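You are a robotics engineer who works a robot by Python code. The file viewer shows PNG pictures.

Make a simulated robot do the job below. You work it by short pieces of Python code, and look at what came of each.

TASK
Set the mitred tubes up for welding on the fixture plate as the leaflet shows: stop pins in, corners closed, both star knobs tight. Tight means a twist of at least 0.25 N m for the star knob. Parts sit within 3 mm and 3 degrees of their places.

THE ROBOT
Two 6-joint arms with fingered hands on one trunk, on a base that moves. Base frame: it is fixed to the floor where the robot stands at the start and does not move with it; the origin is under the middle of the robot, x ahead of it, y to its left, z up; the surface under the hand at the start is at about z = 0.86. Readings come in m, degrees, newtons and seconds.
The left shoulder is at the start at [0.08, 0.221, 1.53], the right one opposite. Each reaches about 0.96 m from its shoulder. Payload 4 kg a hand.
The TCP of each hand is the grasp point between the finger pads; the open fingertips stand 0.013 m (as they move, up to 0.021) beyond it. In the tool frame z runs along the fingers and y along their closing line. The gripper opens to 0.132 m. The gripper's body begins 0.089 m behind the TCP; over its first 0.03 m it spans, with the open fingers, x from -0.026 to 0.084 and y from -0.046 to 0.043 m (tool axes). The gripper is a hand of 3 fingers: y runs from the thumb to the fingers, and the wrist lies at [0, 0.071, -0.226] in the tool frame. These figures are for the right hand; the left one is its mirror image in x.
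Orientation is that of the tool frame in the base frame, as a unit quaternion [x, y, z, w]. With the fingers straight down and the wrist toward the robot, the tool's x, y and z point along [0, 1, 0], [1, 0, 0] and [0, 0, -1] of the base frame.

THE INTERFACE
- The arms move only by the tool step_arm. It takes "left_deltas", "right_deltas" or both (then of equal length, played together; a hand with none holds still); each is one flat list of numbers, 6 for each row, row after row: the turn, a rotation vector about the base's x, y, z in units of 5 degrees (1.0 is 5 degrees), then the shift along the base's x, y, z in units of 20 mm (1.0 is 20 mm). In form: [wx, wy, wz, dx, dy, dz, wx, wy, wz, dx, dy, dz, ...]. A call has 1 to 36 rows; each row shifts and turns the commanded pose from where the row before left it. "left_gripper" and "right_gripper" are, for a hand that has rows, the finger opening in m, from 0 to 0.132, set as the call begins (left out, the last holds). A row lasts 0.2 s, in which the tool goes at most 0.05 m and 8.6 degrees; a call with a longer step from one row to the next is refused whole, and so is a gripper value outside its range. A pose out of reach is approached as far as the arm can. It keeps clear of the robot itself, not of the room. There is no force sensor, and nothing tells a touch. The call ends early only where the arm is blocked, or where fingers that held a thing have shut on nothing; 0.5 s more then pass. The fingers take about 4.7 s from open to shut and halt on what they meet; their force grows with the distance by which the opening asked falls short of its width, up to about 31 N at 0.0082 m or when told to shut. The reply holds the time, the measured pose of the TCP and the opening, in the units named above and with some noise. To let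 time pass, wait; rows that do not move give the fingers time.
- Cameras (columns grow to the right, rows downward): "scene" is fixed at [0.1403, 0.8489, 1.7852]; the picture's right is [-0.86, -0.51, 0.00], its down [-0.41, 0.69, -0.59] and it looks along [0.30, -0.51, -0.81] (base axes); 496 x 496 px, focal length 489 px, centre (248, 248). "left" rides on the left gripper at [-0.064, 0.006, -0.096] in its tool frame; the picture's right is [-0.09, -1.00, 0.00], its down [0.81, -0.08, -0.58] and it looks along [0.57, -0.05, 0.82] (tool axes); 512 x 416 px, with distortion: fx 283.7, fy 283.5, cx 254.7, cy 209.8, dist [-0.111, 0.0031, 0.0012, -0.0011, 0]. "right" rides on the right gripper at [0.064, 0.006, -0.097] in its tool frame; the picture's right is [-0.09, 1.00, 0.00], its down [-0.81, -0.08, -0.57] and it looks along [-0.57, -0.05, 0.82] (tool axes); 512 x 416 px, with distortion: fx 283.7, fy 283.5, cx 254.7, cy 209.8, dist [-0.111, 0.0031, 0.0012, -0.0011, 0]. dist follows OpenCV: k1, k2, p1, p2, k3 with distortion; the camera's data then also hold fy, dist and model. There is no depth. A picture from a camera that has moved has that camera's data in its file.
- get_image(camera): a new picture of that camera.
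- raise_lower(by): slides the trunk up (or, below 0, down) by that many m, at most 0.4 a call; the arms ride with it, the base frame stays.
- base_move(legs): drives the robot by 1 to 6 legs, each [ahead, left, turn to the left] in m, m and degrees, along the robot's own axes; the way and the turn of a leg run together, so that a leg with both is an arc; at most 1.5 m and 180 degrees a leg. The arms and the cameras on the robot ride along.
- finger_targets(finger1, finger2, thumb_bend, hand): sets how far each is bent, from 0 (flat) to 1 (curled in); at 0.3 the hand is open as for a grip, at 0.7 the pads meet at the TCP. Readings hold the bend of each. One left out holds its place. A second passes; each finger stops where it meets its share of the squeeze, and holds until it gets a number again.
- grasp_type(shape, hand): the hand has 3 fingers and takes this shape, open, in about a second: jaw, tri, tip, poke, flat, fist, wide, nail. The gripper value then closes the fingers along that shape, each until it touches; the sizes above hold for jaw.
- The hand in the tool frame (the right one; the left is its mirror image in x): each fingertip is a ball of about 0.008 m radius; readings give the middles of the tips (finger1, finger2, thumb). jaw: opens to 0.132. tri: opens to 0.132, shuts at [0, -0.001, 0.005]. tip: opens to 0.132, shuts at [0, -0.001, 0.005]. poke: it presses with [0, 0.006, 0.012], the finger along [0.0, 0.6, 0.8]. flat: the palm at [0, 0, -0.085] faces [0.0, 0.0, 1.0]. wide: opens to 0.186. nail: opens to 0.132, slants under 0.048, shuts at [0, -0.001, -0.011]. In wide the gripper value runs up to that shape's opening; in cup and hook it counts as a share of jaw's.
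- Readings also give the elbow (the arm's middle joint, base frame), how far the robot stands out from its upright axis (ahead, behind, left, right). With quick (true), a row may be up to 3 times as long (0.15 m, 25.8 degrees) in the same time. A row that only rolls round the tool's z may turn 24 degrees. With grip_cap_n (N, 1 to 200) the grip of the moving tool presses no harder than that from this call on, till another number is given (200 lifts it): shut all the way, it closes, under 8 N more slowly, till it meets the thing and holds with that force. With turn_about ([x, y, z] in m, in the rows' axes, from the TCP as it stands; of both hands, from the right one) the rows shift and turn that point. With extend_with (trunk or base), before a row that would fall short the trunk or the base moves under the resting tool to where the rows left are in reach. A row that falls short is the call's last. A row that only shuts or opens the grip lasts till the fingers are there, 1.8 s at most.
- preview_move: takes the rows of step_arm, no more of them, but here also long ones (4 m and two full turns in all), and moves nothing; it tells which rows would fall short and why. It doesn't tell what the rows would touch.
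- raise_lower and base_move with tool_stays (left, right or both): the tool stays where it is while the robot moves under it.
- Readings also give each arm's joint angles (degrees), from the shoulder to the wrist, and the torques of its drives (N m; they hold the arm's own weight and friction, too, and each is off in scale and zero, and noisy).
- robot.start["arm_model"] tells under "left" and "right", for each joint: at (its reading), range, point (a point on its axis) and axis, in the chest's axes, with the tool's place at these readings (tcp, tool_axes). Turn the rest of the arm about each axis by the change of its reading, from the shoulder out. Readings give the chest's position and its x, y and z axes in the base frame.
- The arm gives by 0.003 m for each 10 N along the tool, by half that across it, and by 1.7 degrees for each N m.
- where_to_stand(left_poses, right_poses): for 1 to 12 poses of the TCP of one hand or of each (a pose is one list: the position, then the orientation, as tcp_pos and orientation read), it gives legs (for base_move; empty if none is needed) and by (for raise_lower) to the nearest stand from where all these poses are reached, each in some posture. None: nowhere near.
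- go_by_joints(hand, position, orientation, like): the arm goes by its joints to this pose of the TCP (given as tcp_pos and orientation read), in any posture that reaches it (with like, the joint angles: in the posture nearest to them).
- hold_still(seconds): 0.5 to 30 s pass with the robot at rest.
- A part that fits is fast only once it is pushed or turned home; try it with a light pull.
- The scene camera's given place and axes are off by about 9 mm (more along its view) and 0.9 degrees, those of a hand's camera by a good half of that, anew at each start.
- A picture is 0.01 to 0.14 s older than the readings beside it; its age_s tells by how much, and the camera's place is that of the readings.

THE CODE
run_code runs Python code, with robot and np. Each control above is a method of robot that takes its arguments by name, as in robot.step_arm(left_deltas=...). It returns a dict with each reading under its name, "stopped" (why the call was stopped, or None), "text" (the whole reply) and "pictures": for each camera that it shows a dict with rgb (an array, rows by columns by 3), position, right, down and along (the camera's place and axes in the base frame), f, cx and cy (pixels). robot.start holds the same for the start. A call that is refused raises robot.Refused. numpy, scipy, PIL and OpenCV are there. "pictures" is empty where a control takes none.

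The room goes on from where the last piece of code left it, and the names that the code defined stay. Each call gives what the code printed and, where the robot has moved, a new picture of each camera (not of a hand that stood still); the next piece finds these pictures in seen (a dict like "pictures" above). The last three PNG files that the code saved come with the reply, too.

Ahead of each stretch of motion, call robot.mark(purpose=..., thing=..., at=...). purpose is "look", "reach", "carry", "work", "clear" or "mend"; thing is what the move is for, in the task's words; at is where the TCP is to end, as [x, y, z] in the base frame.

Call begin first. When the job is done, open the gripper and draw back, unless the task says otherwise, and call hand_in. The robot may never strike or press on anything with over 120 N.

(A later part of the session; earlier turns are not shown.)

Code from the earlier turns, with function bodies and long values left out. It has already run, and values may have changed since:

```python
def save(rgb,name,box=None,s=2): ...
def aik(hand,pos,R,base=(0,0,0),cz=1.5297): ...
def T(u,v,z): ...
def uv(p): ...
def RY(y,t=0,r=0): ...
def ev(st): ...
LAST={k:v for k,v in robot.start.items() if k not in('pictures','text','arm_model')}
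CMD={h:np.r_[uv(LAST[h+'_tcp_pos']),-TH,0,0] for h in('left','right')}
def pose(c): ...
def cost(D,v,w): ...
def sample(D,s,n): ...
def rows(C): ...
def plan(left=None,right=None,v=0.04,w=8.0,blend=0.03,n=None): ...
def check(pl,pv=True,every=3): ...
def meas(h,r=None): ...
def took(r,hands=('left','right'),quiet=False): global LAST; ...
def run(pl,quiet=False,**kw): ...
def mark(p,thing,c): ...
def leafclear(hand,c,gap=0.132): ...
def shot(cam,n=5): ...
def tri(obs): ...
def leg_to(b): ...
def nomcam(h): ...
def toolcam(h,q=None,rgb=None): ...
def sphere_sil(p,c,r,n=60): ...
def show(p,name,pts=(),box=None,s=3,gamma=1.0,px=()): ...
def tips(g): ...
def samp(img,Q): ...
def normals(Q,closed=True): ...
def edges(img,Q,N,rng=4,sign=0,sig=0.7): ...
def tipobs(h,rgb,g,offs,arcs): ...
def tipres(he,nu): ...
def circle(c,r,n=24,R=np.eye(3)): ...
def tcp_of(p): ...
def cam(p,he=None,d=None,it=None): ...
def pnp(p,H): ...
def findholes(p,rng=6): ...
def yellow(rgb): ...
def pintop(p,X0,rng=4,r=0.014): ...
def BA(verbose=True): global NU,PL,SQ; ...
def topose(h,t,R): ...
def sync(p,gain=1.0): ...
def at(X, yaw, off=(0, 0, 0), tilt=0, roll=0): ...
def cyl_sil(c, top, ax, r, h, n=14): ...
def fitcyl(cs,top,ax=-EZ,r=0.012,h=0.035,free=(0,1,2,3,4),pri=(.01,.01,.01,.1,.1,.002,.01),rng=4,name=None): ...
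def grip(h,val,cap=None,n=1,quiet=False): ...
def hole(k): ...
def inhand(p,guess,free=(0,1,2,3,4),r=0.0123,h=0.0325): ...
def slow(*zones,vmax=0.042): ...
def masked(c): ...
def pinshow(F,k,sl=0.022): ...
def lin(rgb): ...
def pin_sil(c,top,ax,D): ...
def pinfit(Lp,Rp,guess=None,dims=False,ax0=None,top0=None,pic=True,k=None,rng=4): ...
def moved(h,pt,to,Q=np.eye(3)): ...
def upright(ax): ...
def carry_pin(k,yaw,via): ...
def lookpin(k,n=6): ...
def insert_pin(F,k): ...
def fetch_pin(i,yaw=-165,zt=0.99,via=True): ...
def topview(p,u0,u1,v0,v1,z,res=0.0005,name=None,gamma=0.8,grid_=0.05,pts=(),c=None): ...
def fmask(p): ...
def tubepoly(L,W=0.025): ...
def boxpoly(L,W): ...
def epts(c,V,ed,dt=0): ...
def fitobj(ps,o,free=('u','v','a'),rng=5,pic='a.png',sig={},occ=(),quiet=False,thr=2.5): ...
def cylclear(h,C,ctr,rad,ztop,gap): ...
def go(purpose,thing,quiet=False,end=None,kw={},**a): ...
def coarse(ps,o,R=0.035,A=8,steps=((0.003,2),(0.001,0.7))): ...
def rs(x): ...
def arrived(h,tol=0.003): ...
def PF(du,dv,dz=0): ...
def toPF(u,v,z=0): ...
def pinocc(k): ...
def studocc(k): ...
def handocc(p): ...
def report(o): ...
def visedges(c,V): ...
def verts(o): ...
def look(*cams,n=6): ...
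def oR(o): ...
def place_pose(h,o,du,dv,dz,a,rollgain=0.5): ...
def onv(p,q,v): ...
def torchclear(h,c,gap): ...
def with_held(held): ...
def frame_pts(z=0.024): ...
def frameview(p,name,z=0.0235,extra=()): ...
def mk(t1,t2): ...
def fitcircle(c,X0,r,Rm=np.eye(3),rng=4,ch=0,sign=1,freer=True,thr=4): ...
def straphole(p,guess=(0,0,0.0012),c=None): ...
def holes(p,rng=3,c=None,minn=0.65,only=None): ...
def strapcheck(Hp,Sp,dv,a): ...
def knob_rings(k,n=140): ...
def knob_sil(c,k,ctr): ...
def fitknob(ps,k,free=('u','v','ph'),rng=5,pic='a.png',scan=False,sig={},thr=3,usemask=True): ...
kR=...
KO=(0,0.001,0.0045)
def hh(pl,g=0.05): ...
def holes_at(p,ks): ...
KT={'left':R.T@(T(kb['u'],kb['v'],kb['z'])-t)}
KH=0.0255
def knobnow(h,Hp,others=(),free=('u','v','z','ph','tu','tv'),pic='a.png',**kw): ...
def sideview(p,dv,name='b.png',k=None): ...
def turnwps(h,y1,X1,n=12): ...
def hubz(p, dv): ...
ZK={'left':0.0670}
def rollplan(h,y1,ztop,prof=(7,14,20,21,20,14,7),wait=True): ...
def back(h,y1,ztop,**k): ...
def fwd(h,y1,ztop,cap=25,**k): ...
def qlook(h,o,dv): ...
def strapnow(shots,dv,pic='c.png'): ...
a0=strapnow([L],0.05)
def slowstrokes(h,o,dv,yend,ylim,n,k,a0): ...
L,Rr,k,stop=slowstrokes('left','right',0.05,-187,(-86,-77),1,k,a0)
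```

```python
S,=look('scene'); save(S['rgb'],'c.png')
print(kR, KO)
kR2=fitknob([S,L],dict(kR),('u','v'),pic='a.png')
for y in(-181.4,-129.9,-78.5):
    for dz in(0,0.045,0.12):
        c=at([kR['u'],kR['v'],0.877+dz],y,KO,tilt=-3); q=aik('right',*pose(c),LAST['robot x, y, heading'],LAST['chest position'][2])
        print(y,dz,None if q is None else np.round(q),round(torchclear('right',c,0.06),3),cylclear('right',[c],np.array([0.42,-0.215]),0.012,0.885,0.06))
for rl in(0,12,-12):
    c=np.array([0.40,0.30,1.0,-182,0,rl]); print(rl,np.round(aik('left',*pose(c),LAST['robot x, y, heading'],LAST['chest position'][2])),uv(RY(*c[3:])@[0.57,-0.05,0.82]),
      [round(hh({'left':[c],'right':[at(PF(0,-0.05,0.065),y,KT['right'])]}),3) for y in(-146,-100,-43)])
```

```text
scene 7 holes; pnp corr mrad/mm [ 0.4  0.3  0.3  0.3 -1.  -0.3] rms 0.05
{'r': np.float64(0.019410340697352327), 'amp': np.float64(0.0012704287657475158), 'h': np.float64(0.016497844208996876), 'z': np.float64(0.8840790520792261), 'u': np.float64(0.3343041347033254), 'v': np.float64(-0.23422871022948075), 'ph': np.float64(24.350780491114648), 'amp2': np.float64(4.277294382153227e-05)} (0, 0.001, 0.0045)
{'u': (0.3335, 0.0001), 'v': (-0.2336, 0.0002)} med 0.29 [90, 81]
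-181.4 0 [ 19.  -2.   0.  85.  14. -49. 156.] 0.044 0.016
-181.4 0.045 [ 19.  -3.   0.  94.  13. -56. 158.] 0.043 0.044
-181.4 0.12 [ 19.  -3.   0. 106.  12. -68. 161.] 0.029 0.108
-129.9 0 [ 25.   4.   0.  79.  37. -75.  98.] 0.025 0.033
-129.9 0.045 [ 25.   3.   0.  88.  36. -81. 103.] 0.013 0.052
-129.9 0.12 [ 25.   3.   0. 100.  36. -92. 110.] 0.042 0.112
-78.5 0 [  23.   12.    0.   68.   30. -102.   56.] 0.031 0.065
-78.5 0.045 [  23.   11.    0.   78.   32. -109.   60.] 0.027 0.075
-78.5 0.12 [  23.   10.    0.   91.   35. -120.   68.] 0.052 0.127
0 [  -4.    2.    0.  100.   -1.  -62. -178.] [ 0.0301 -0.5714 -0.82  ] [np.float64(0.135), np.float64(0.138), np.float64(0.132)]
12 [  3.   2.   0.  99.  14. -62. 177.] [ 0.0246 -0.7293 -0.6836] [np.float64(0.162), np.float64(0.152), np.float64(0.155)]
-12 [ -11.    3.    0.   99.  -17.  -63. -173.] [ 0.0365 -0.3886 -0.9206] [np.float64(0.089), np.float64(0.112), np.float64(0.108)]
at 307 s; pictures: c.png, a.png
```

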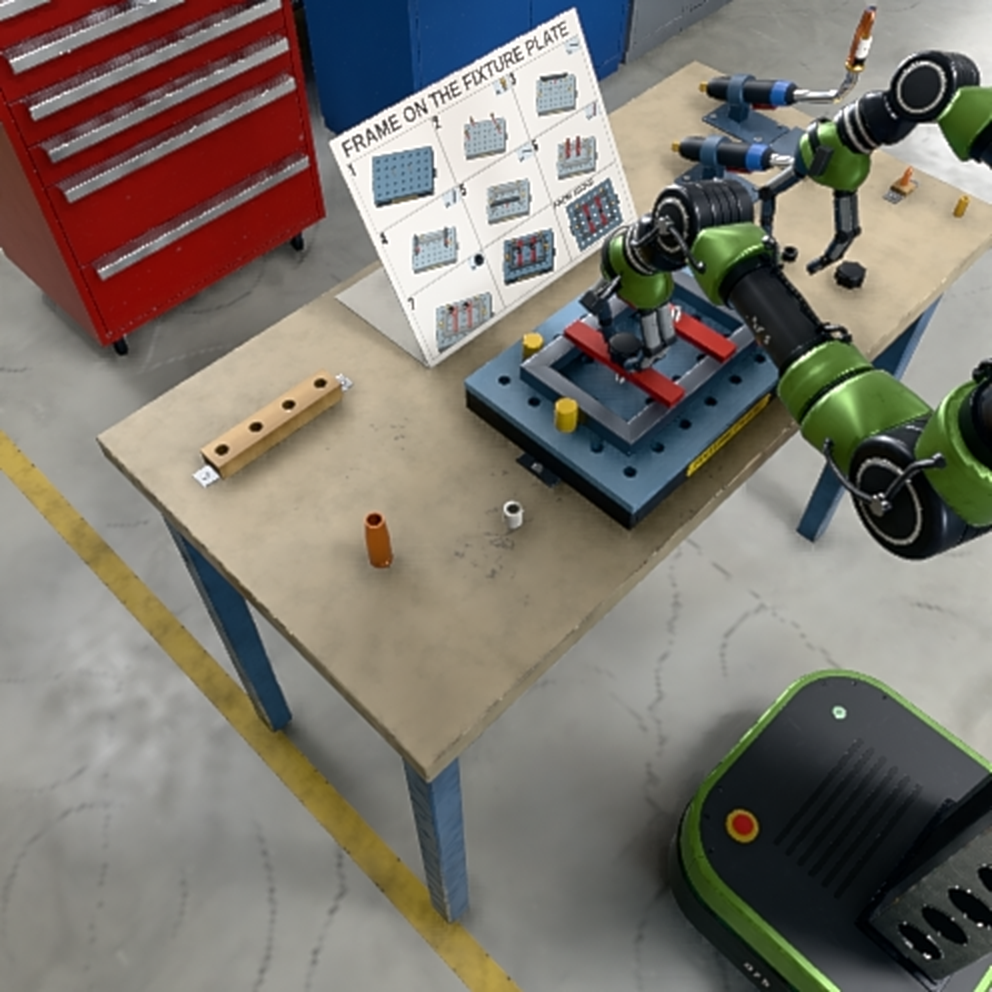

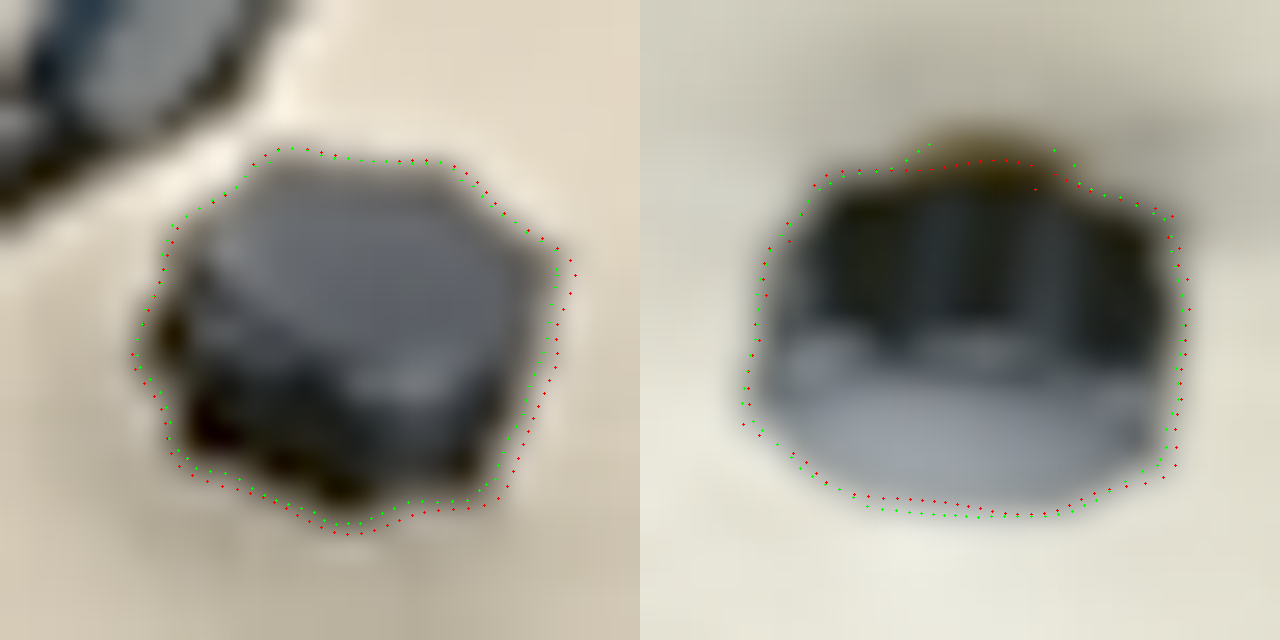

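```python
hov=at([kR['u'],kR['v'],0.877+0.045],-181.4,KO,tilt=-3)
cl=CMD['left']
wl=[[cl[0],cl[1],1.012,-183,0,0],[0.36,0.30,1.005,-165,0,12]]
wr=[[0.335,-0.20,0.96,-180,-2,-2],hov]
pl=plan(left=wl,right=wr,v=0.03,blend=0.02); check(pl)
print([round(torchclear('right',c,0.06),3) for c in pl['right']])
print(cylclear('left',pl['left'],PF(0,0.05,0),0.021,0.975,0.06),cylclear('right',pl['right'],np.array([0.42,-0.215]),0.012,0.885,0.06)); print(pl['left'][:5])
```

```text
left 8 rows; margins [8, 8, 10, 12, 12, 12, 12, 12, 11] end q [  -0.   -5.    0.  108.   -1.  -61. -160.]
right 8 rows; margins [0, 0, 1, 3, 6, 8, 11, 12, 13] end q [ 19.  -3.   0.  94.  13. -56. 158.]
every row is in reach
left fingertips at the last pose, as now bent (base frame): [[0.397, 0.216, 0.998], [0.399, 0.193, 1.003], [0.446, 0.206, 1.003]]
right fingertips at the last pose, as now bent (base frame): [[0.23, -0.309, 0.924], [0.237, -0.285, 0.924], [0.307, -0.317, 0.921]]
[np.float64(0.083), np.float64(0.079), np.float64(0.074), np.float64(0.069), np.float64(0.069), np.float64(0.063), np.float64(0.051), np.float64(0.045), np.float64(0.043)]
0.008 0.044
[[   0.4117    0.1692    0.9666 -187.        0.        0.    ]
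 [   0.4117    0.1692    0.9778 -186.0151    0.        0.    ]
 [   0.4114    0.17      1.0001 -183.9386    0.        0.0727]
 [   0.403     0.191     1.0108 -179.9907    0.        2.0062]
 [   0.3928    0.217     1.0094 -176.4215    0.        4.3857]]
at 307 s; pictures: scene
```

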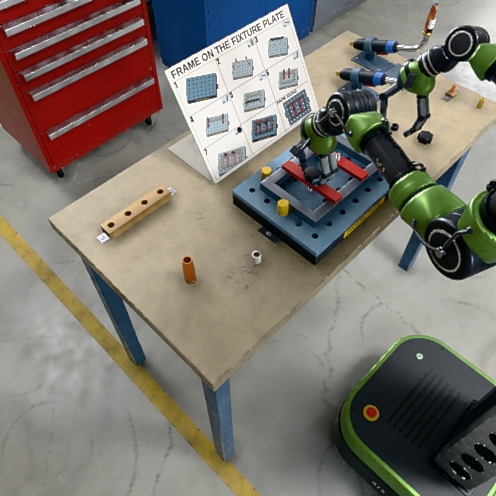

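```python
mark('clear','left star knob',wl[-1])
grip('left',0.06)
L,Rr,k,lag,hz=qlook('left','right',0.05); kLfinal=k
r=go('reach','right star knob',end=hov,left=wl,right=wr,v=0.028,blend=0.02)
L,Rr,S=look('left','right','scene')
kR2=fitknob([Rr],dict(kR),('u','v','z','ph'),pic='a.png'); save(Rr['rgb'],'b.png'); save(L['rgb'],'c.png')
print(topose('right',*cam(Rr)['T'])-CMD['right'])
```

```text
t308.6 left [   0.4117    0.1704    0.9669 -187.1868    0.1593   -0.0294] err mm [0.  1.3 0.3] deg [-0.19  0.16 -0.03] gap 0.0596 chest z 1.563
[[-0.0122, 0.0373, 0.0056], [0.0122, 0.037, 0.0054], [0.0004, -0.0393, 0.0042]] [0.52, 0.52, 0.52] [-0.41, 13.44, -1.49, 9.32, 0.02, 0.26, -0.28]
    knob [-0.1  0.2 62.1] ph -176.1 lag 11.1 in tool [ 0.9 -0.7 -4.1] hub [38.86, 36.3, 41.3]
left 8 rows; margins [8, 9, 10, 12, 12, 12, 12, 12, 11] end q [  -0.   -5.    0.  108.   -1.  -61. -160.]
right 8 rows; margins [0, 0, 1, 4, 6, 8, 11, 12, 13] end q [ 19.  -3.   0.  94.  13. -56. 158.]
t310.8 left [   0.3591    0.2999    1.0056 -165.1225   -0.1188   12.0168] err mm [-0.9 -0.1  0.6] deg [-0.12 -0.12  0.02] gap 0.0599 chest z 1.563
t310.8 right [   0.3342   -0.2338    0.9279 -181.617    -3.0257   -0.0007] err mm [-1.3  0.5  1.5] deg [-0.22 -0.03 -0.  ] gap 0.0594 chest z 1.563
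left 10 holes; pnp corr mrad/mm [-2.4 -0.3 -0.2 -0.4 -0.  -0.6] rms 0.21
scene 4 holes; pnp corr mrad/mm [-0.1  0.3 -0.9  0.6  0.7  0.6] rms 0.05
{'u': (0.334, 0.0), 'v': (-0.2338, 0.0001), 'z': (0.8852, 0.0002), 'ph': (25.0227, 0.3328)} med 0.2 [90]
[-0.0006 -0.0005  0.0011 -0.1727 -0.039   0.0352]
at 311 s; pictures: scene, right, left, a.png, b.png, c.png
```

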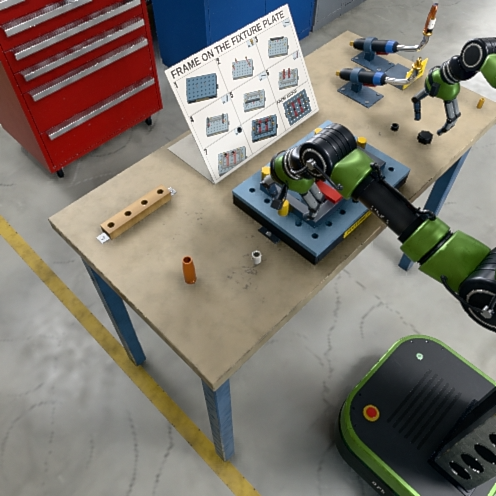

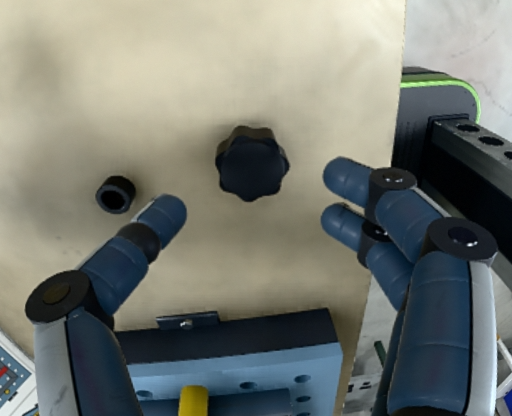

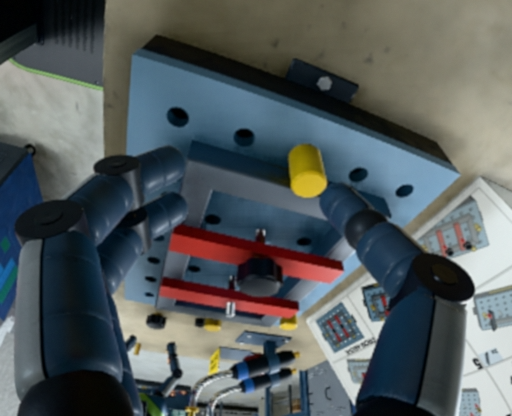

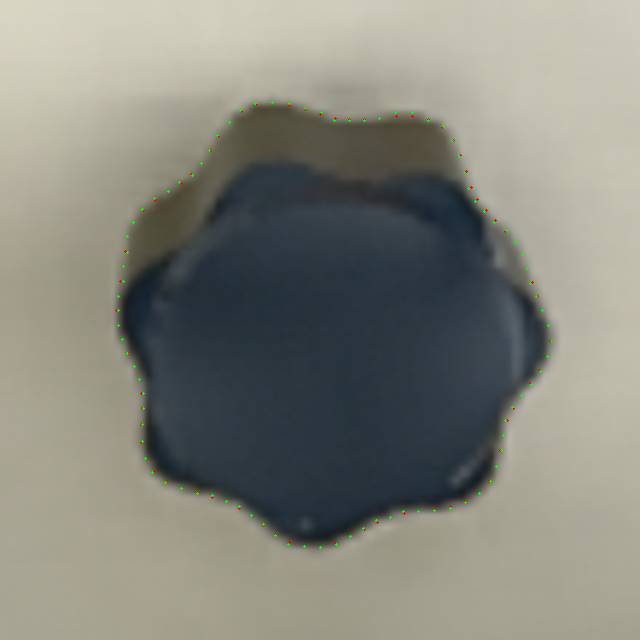

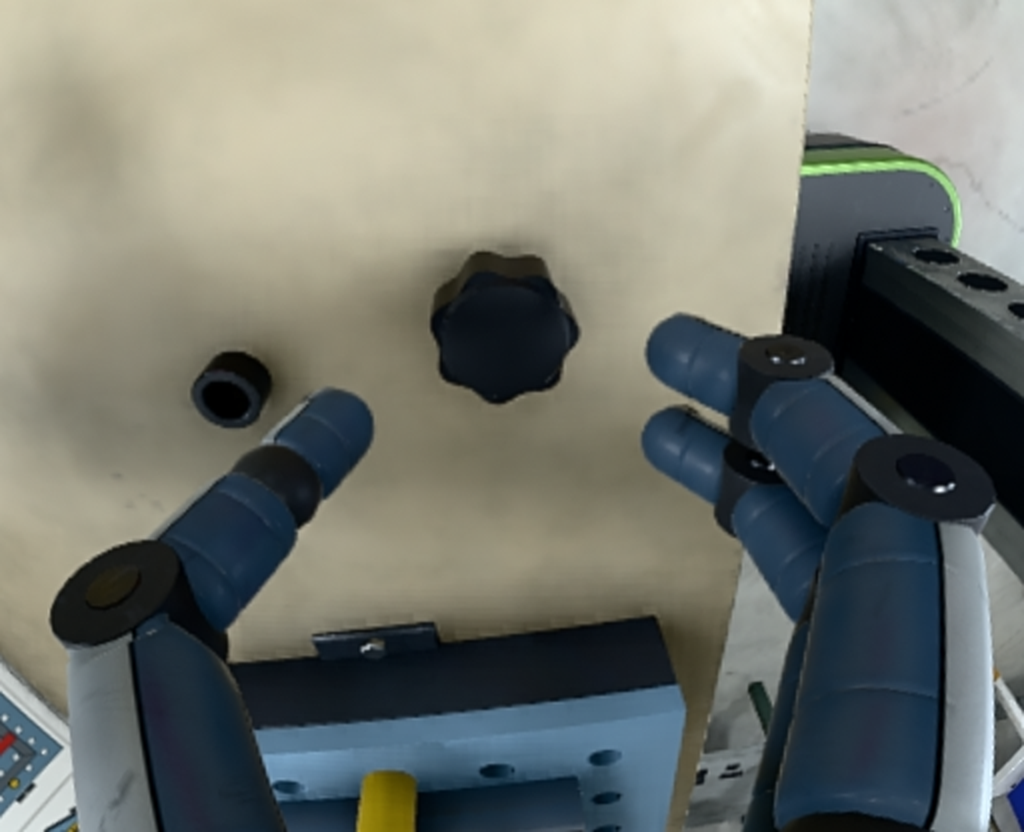

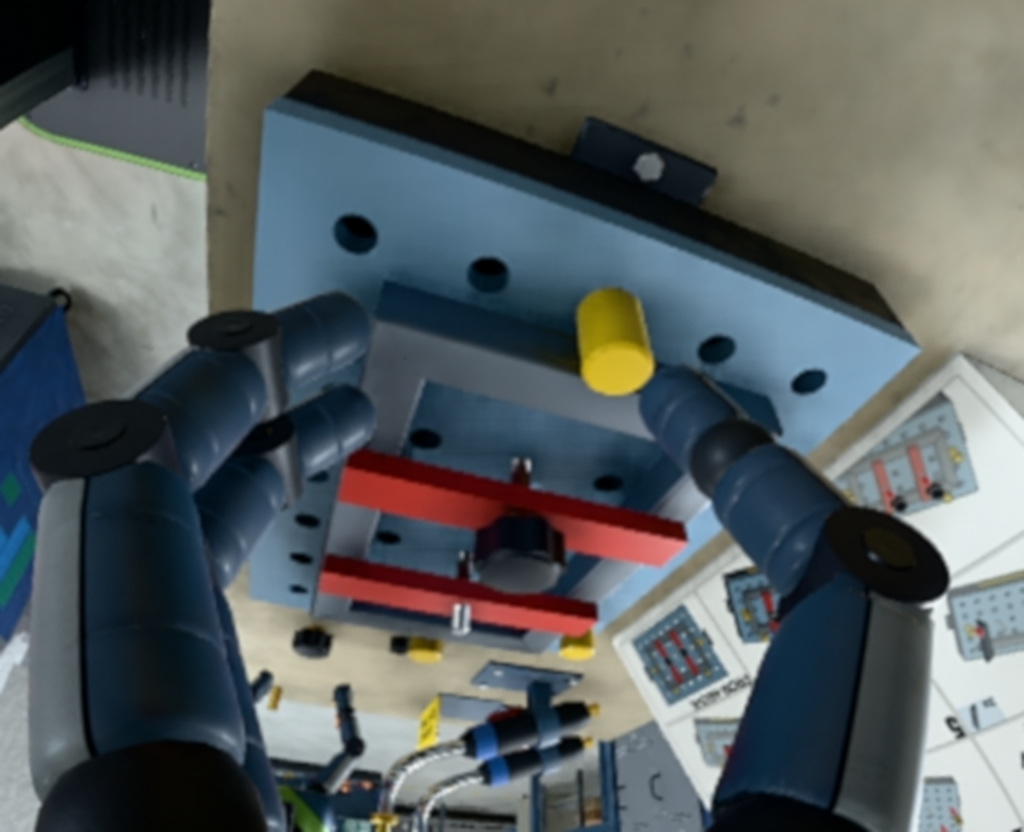

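```python
g=at([0.3345,-0.2335,0.8758],-180.6,KO,tilt=-3)
r=go('reach','right star knob',right=[g],v=0.018)
assert arrived('right')
r=grip('right',0.0,25)
Rr,S=look('right','scene')
kg=fitknob([Rr],dict(kR2),('u','v','z','ph','tu','tv'),pic='a.png'); t,R=cam(Rr)['T']; print(R.T@(T(kg['u'],kg['v'],kg['z'])-t)); save(Rr['rgb'],'b.png')
```

```text
right 5 rows; margins [13, 14, 14, 15, 16, 17] end q [ 19.  -2.   0.  85.  15. -49. 155.]
t312.3 right [   0.3346   -0.233     0.881  -180.6321   -3.346     0.0139] err mm [-1.2  0.6  0.8] deg [-0.03 -0.35  0.01] gap 0.0594 chest z 1.563
t314.1 right [   0.3342   -0.2331    0.8807 -180.6321   -3.346     0.0139] err mm [-1.6  0.5  0.5] deg [-0.03 -0.35  0.01] gap 0.0342 chest z 1.563
[[0.0121, 0.0241, 0.0052], [-0.0112, 0.023, 0.0053], [0.0004, -0.0248, 0.0033]] [0.6, 0.61, 0.59] [1.1, 6.92, -3.2, 6.5, 0.49, 0.65, -0.29]
scene 4 holes; pnp corr mrad/mm [ 0.   0.3 -1.   0.7  0.6  0.6] rms 0.05
{'u': (0.3336, 0.0002), 'v': (-0.2353, 0.0002), 'z': (0.8864, 0.0003), 'ph': (26.3654, 0.6399), 'tu': (-0.2955, 1.0256), 'tv': (-1.1417, 1.3233)} med 0.15 [53]
[ 0.0015  0.0018 -0.0059]
at 314 s; pictures: scene, right, a.png, b.png
```

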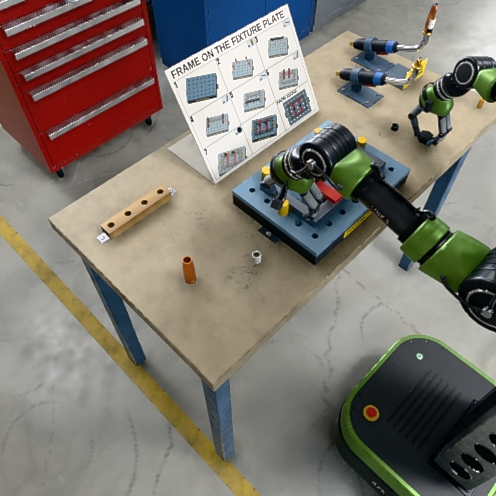

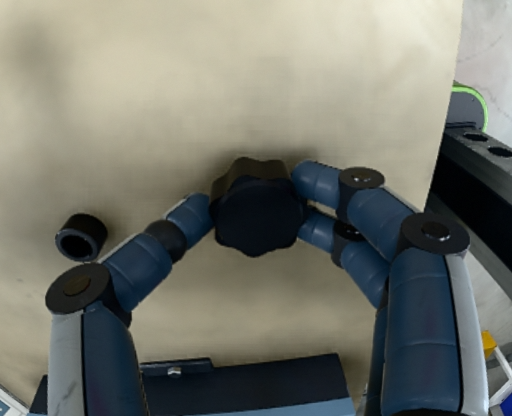

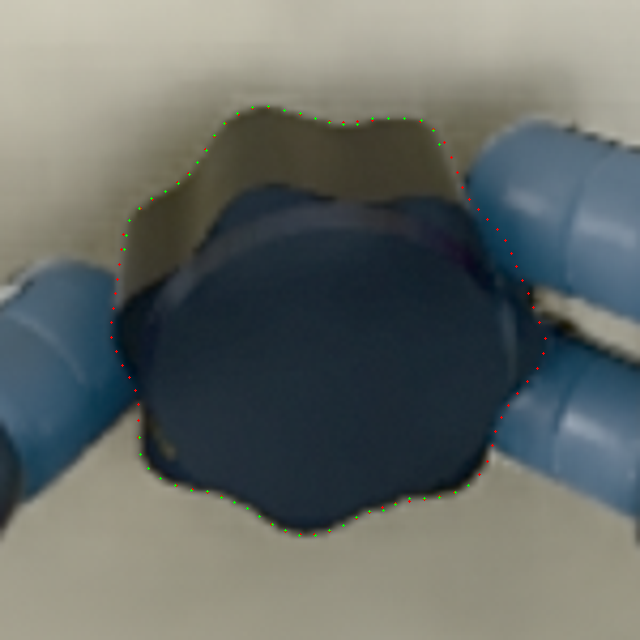

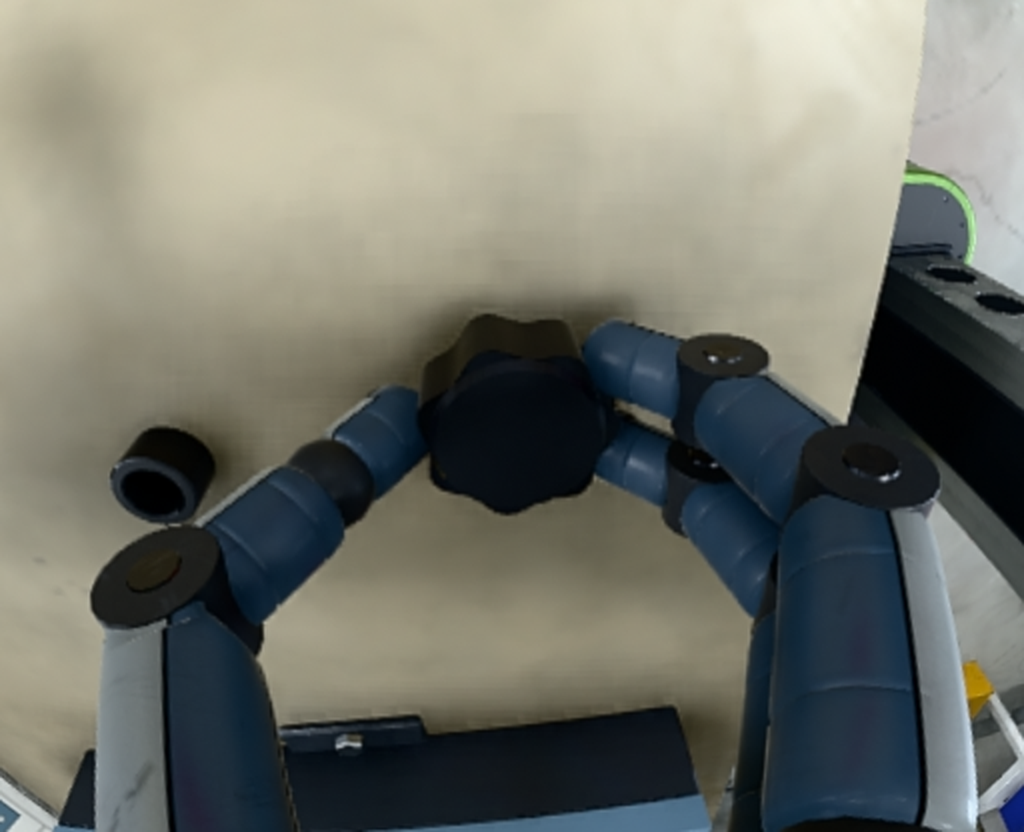

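```python
KT['right']=np.array([0.0005,0.0012,-0.0046])
c=CMD['right']; hv=at(PF(0,-0.05,0.052+0.005+KH),-44,KT['right'],tilt=-3)
wr=[[c[0],c[1]+0.003,c[2]+0.04,-178],[0.35,-0.12,0.985,-138],[hv[0],hv[1],hv[2]+0.018,-52],hv]
pl=plan(right=wr,v=slow((hv,0.015,0.012),(c,0.01,0.015),vmax=0.035),blend=[0.02,0.04,0.012]); check(pl)
C=pl['right']; print([float(round(torchclear('right',x,0.035),3)) for x in C]); print(hh({'left':[CMD['left']]*len(C),'right':C}),min(leafclear('right',x,0.035) for x in C)); print(C)
```

```text
right 21 rows; margins [17, 17, 17, 19, 25, 30, 34, 34, 33, 34, 32, 28, 25, 22, 19, 16, 13, 10, 7, 6, 5, 5] end q [ -15.   25.    0.   67.   33. -110.   66.]
every row is in reach
right fingertips at the last pose, as now bent (base frame): [[0.439, -0.045, 0.983], [0.418, -0.057, 0.983], [0.403, -0.01, 0.983]]
[0.044, 0.043, 0.042, 0.046, 0.048, 0.044, 0.051, 0.067, 0.087, 0.108, 0.131, 0.146, 0.157, 0.17, 0.185, 0.203, 0.218, 0.235, 0.253, 0.265, 0.264, 0.263]
0.1518929878626674 0.215705753296833
[[   0.3357   -0.2335    0.8802 -180.6      -3.        0.    ]
 [   0.3357   -0.2331    0.8862 -180.215    -3.        0.    ]
 [   0.3357   -0.2321    0.899  -179.3778   -3.        0.    ]
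 [   0.3365   -0.2247    0.9218 -175.9867   -3.        0.    ]
 [   0.3393   -0.2031    0.9363 -168.0763   -3.        0.    ]
 [   0.3421   -0.1812    0.9491 -160.1564   -3.        0.    ]
 [   0.3449   -0.1593    0.962  -152.2365   -3.        0.    ]
 [   0.3478   -0.1376    0.9744 -144.3165   -3.        0.    ]
 [   0.3518   -0.1175    0.983  -136.3966   -3.        0.    ]
 [   0.3569   -0.0991    0.9872 -128.4766   -3.        0.    ]
 [   0.3626   -0.0817    0.9891 -120.5567   -3.        0.    ]
 [   0.3683   -0.0643    0.9909 -112.6367   -3.        0.    ]
 [   0.374    -0.0469    0.9927 -104.7168   -3.        0.    ]
 [   0.3797   -0.0295    0.9946  -96.7968   -3.        0.    ]
 [   0.3854   -0.0121    0.9964  -88.8769   -3.        0.    ]
 [   0.3911    0.0053    0.9982  -80.9569   -3.        0.    ]
 [   0.3968    0.0227    1.0001  -73.037    -3.        0.    ]
 [   0.4026    0.0401    1.0019  -65.117    -3.        0.    ]
 [   0.408     0.0567    1.0037  -57.5493   -3.        0.    ]
 [   0.4118    0.0683    1.0012  -50.577    -3.        0.    ]
 [   0.412     0.0689    0.9917  -46.112    -3.        0.    ]
 [   0.412     0.0689    0.987   -44.       -3.        0.    ]]
at 314 s; pictures: scene
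```

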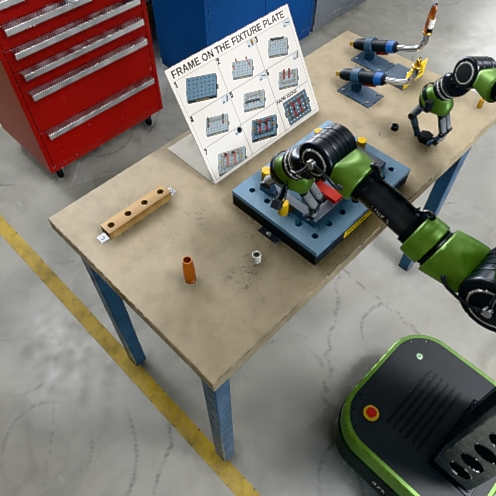

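```python
mark('carry','right star knob',at(PF(0,-0.05,0.068),-44,KT['right'],tilt=-3))
r=run(pl); print(r['right_joint torques'],r['right_fingertips'])
L,Rr,S=look('left','right','scene')
k=knobnow('right',Rr,[L,S]); k_=knobnow('right',Rr,pic=None); sideview(L,-0.05,k=k); save(Rr['rgb'],'c.png')
print(topose('right',*cam(Rr)['T'])-CMD['right'])
print(cylclear('right',[at(PF(0,-0.05,0.061),y,KT['right']) for y in range(-150,-30,10)],PF(0,0.05,0),0.021,0.975,0.05))
```

```text
t319.6 right [  0.4127   0.0688   0.9877 -43.9481  -2.8339  -0.1047] err mm [ 0.7 -0.1  0.7] deg [ 0.05  0.17 -0.1 ] gap 0.0342 chest z 1.5629
[0.75, 15.88, -3.54, 5.69, 0.82, -0.06, -0.27] [[0.0121, 0.0241, 0.0052], [-0.0112, 0.023, 0.0053], [0.0004, -0.0248, 0.0033]]
left 10 holes; pnp corr mrad/mm [-3.4 -1.6  0.9 -0.5 -0.1 -0.4] rms 0.16
right 3 holes; pnp corr mrad/mm [-0.3 -0.2 -2.  -0.2  0.  -0.3] rms 0.07
scene 7 holes; pnp corr mrad/mm [ 0.1  0.7 -0.6  0.7  0.6  0.8] rms 0.08
{'u': (0.4154, 0.0001), 'v': (0.0678, 0.0001), 'z': (0.9934, 0.0001), 'ph': (-43.5855, 0.5927), 'tu': (2.003, 0.7782), 'tv': (-0.1383, 0.5764)} med 0.32 [42, 28, 41]
knob top - stud axis mm [ 2.32 -0.8  84.3 ] ph-yaw 0.4 in tool [ 1.4  1.8 -6.1]
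{'u': (0.4156, 0.0004), 'v': (0.0681, 0.0002), 'z': (0.9936, 0.0003), 'ph': (-43.4184, 0.8365), 'tu': (2.6339, 2.4919), 'tv': (1.0406, 1.2333)} med 0.16 [43]
knob top - stud axis mm [ 2.54 -0.51 84.46] ph-yaw 0.6 in tool [ 1.8  1.8 -6.2]
[ 0.0013 -0.0011  0.0003  0.0067  0.1567 -0.0594]
0.018
at 320 s; pictures: scene, right, a.png, b.png, c.png
```

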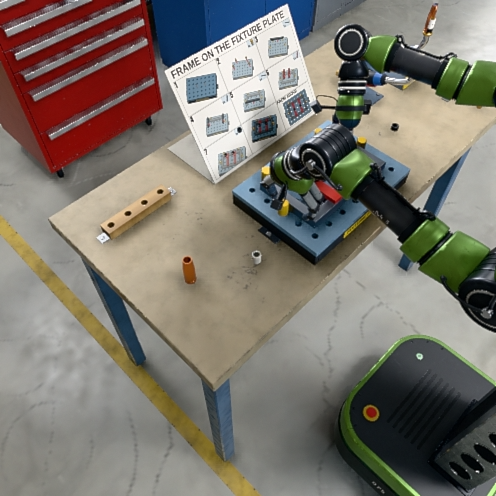

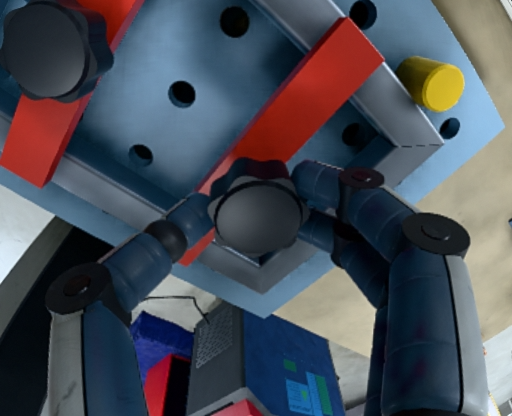

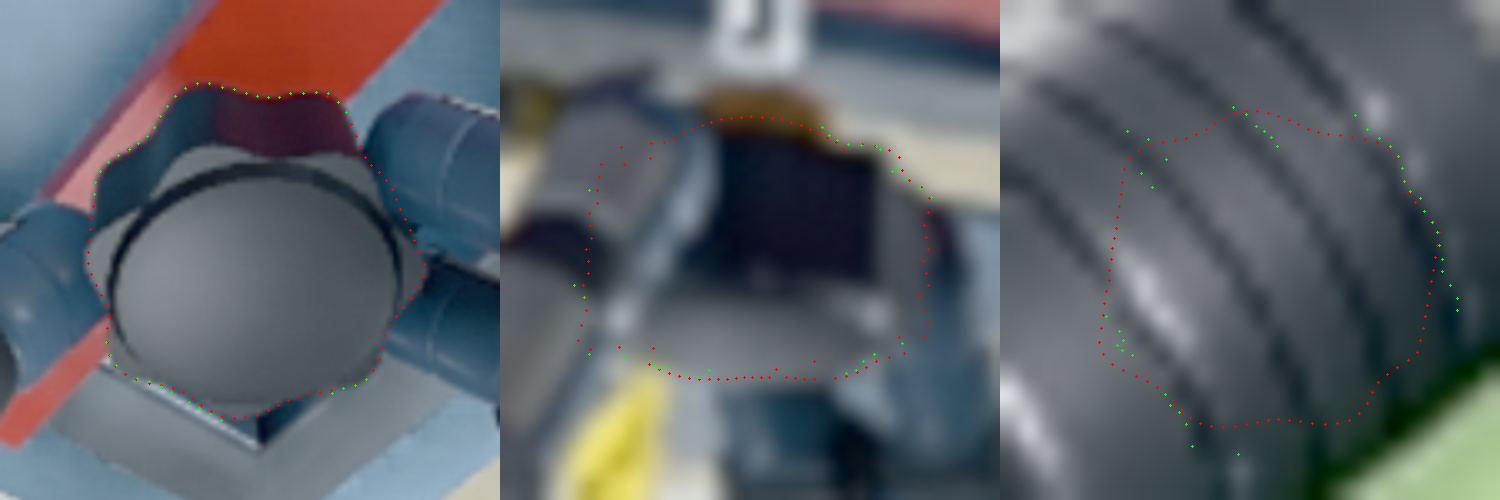

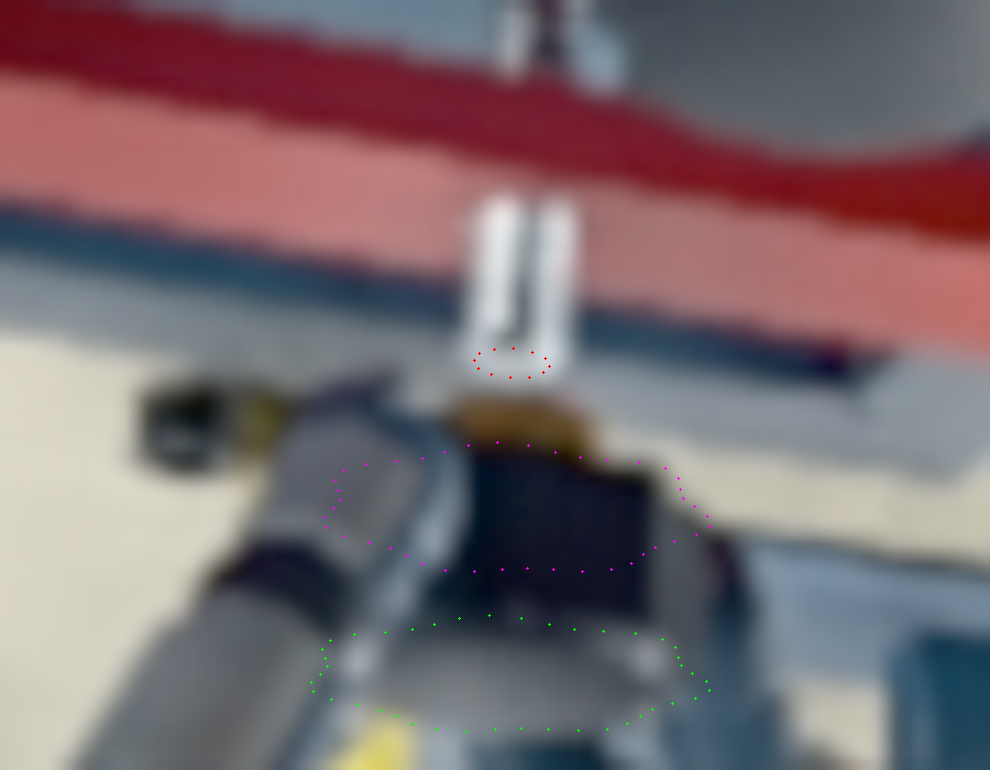

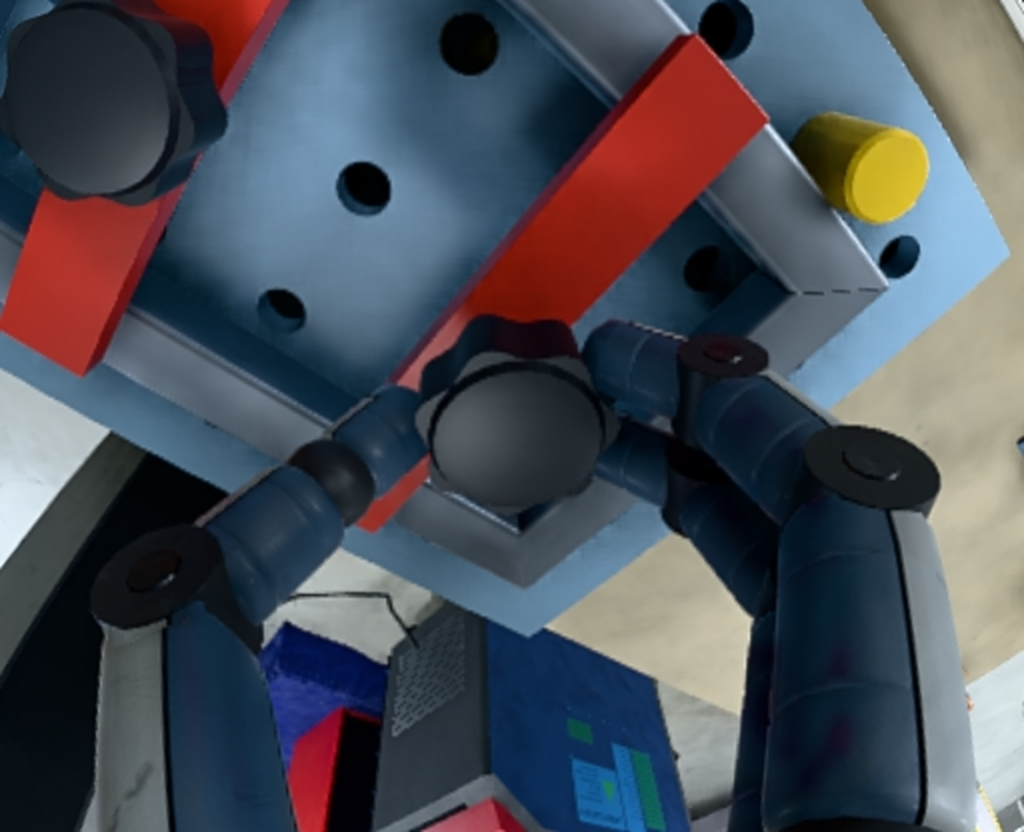

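```python
c=CMD['right']
r=go(None,'right star knob',right=[c+[-0.0015,0.001,-0.003,0,0,0],c+[-0.0015,0.001,-0.010,0,0,0]],v=0.004,blend=0.001); print(r['right_joint torques'],r['right_fingertips'])
L,Rr=look('left','right')
k=knobnow('right',Rr,[L]); sideview(L,-0.05,k=k)
print(topose('right',*cam(Rr)['T'])-CMD['right'])
```

```text
right 5 rows; margins [5, 5, 5, 5, 6, 6] end q [ -15.   25.    0.   65.   33. -109.   65.]
t321.6 right [  0.4106   0.0691   0.9766 -44.0575  -2.9449  -0.1338] err mm [ 0.1 -0.8 -0.4] deg [-0.06  0.06 -0.13] gap 0.0342 chest z 1.5629
[-1.33, 13.11, -3.75, 6.06, 1.23, -0.09, -0.2] [[0.0121, 0.0241, 0.0052], [-0.0112, 0.023, 0.0053], [0.0004, -0.0248, 0.0033]]
left 10 holes; pnp corr mrad/mm [-3.  -1.4  0.4 -0.4 -0.2 -0.2] rms 0.17
{'u': (0.4115, 0.0002), 'v': (0.0691, 0.0002), 'z': (0.9816, 0.0002), 'ph': (-38.9243, 0.5986), 'tu': (-8.7669, 0.9469), 'tv': (2.8569, 0.5724)} med 0.38 [34, 40]
knob top - stud axis mm [-1.59  0.49 72.45] ph-yaw 5.1 in tool [ 0.4  0.1 -5.2]
[ 0.0008 -0.0013 -0.0006 -0.0234  0.0294 -0.0891]
at 322 s; pictures: scene, right, a.png, b.png
```

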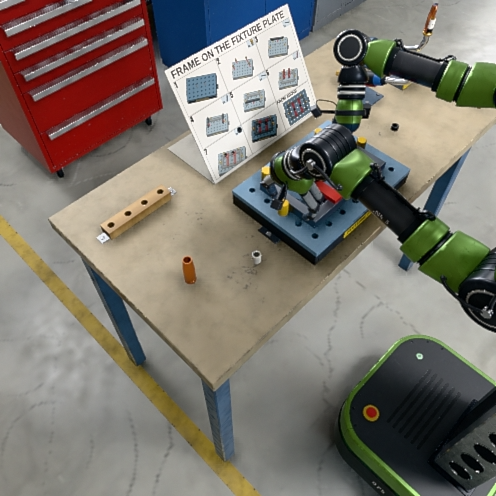

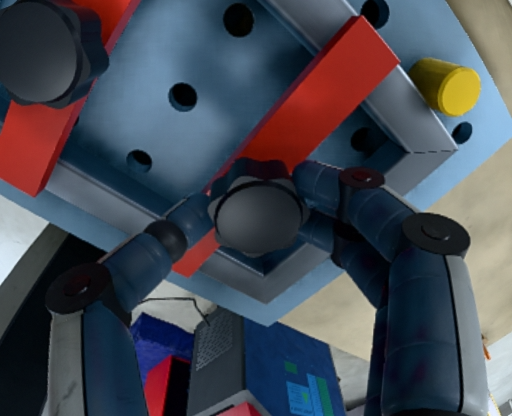

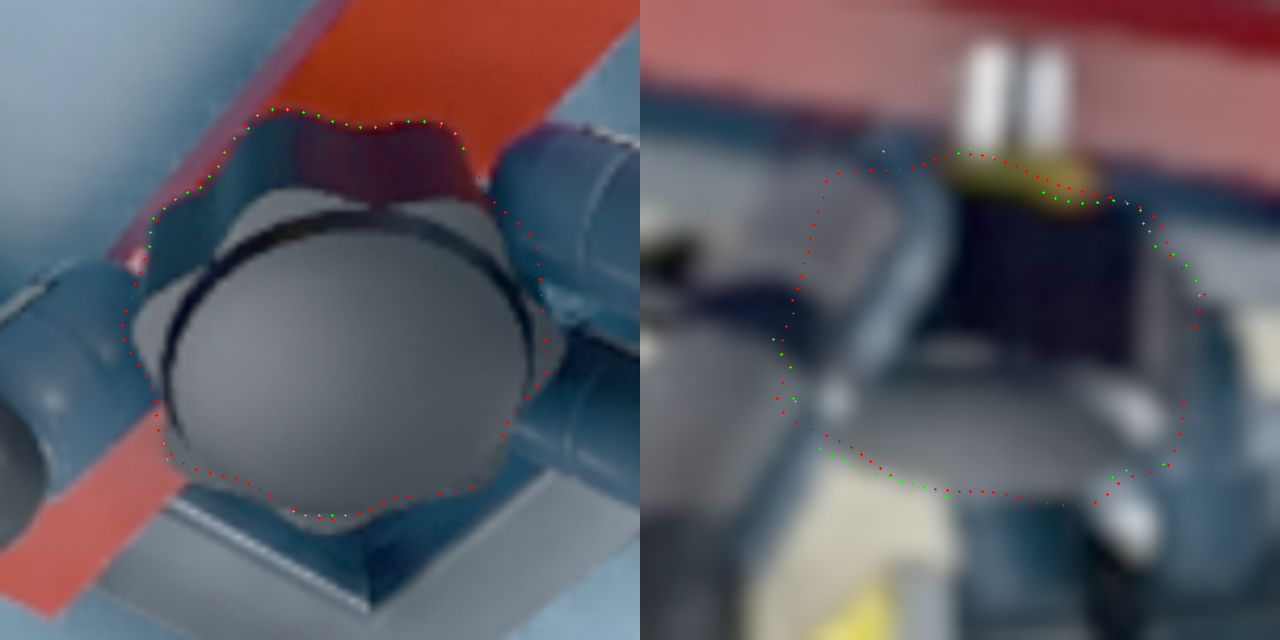

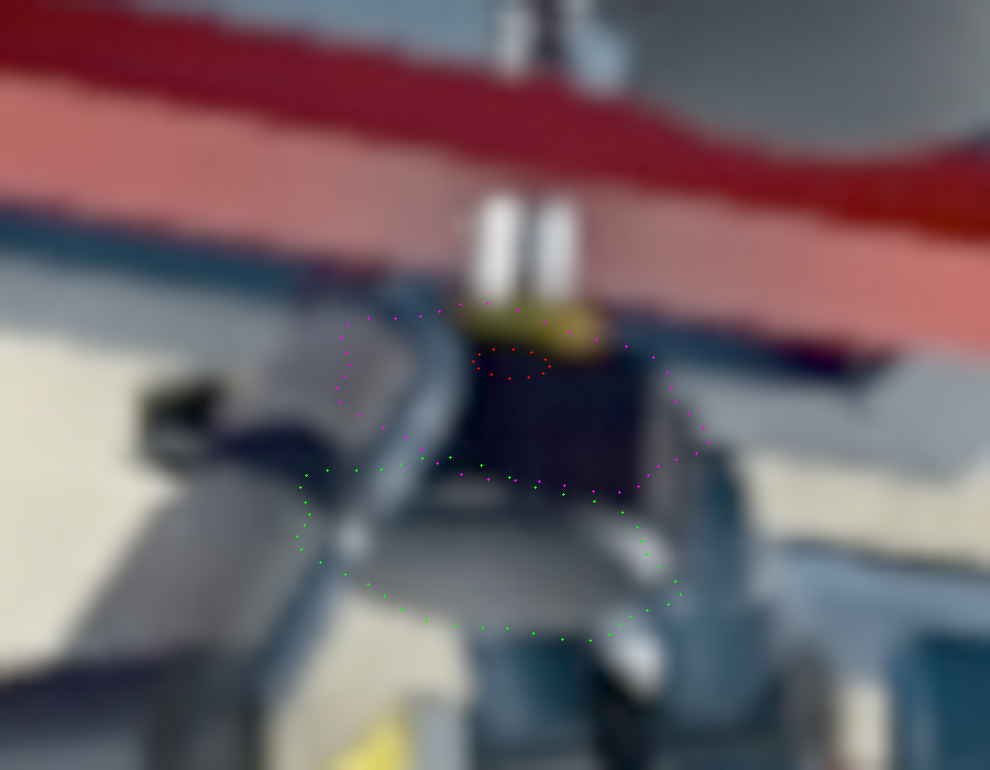

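```python
k=knobnow('right',Rr,free=('u','v','z','ph'),pic=None)
c=CMD['right']
r=go(None,'right star knob',right=[c+[-0.0004,0.0002,-0.0062,0,0,0]],v=0.003); print(r['right_joint torques'],r['right_fingertips'])
L,Rr=look('left','right')
k=knobnow('right',Rr,free=('u','v','z','ph')); sideview(L,-0.05,k=k); print(hubz(L,-0.05))
print(topose('right',*cam(Rr)['T'])-CMD['right'])
```

```text
{'u': (0.4122, 0.0002), 'v': (0.0678, 0.0001), 'z': (0.9795, 0.0004), 'ph': (-42.7918, 0.6326)} med 0.3 [37]
knob top - stud axis mm [-0.9  -0.79 70.39] ph-yaw 1.2 in tool [ 0.   1.4 -3. ]
right 4 rows; margins [6, 6, 6, 7, 7] end q [ -15.   25.    0.   64.   33. -108.   64.]
t322.6 right [  0.4105   0.0705   0.9729 -44.0933  -3.2256   0.024 ] err mm [0.4 0.4 2.1] deg [-0.09 -0.23  0.02] gap 0.0345 chest z 1.5629
[-1.76, 11.28, -2.89, 3.73, 1.46, -0.74, -0.01] [[0.0121, 0.0241, 0.0052], [-0.0112, 0.023, 0.0053], [0.0005, -0.024, 0.0035]]
left 10 holes; pnp corr mrad/mm [-3.1 -1.6  0.5 -0.4 -0.2 -0.4] rms 0.2
{'u': (0.4127, 0.0002), 'v': (0.0686, 0.0001), 'z': (0.9742, 0.0004), 'ph': (-43.5635, 0.4619)} med 0.21 [34]
knob top - stud axis mm [-0.4   0.06 65.1 ] ph-yaw 0.5 in tool [-0.1  1.7 -2.9]
(np.float64(44.99), np.float64(43.3), np.float64(46.8))
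[ 0.0015 -0.0003  0.0005 -0.1019 -0.2232  0.0346]
at 323 s; pictures: scene, right, a.png, b.png
```

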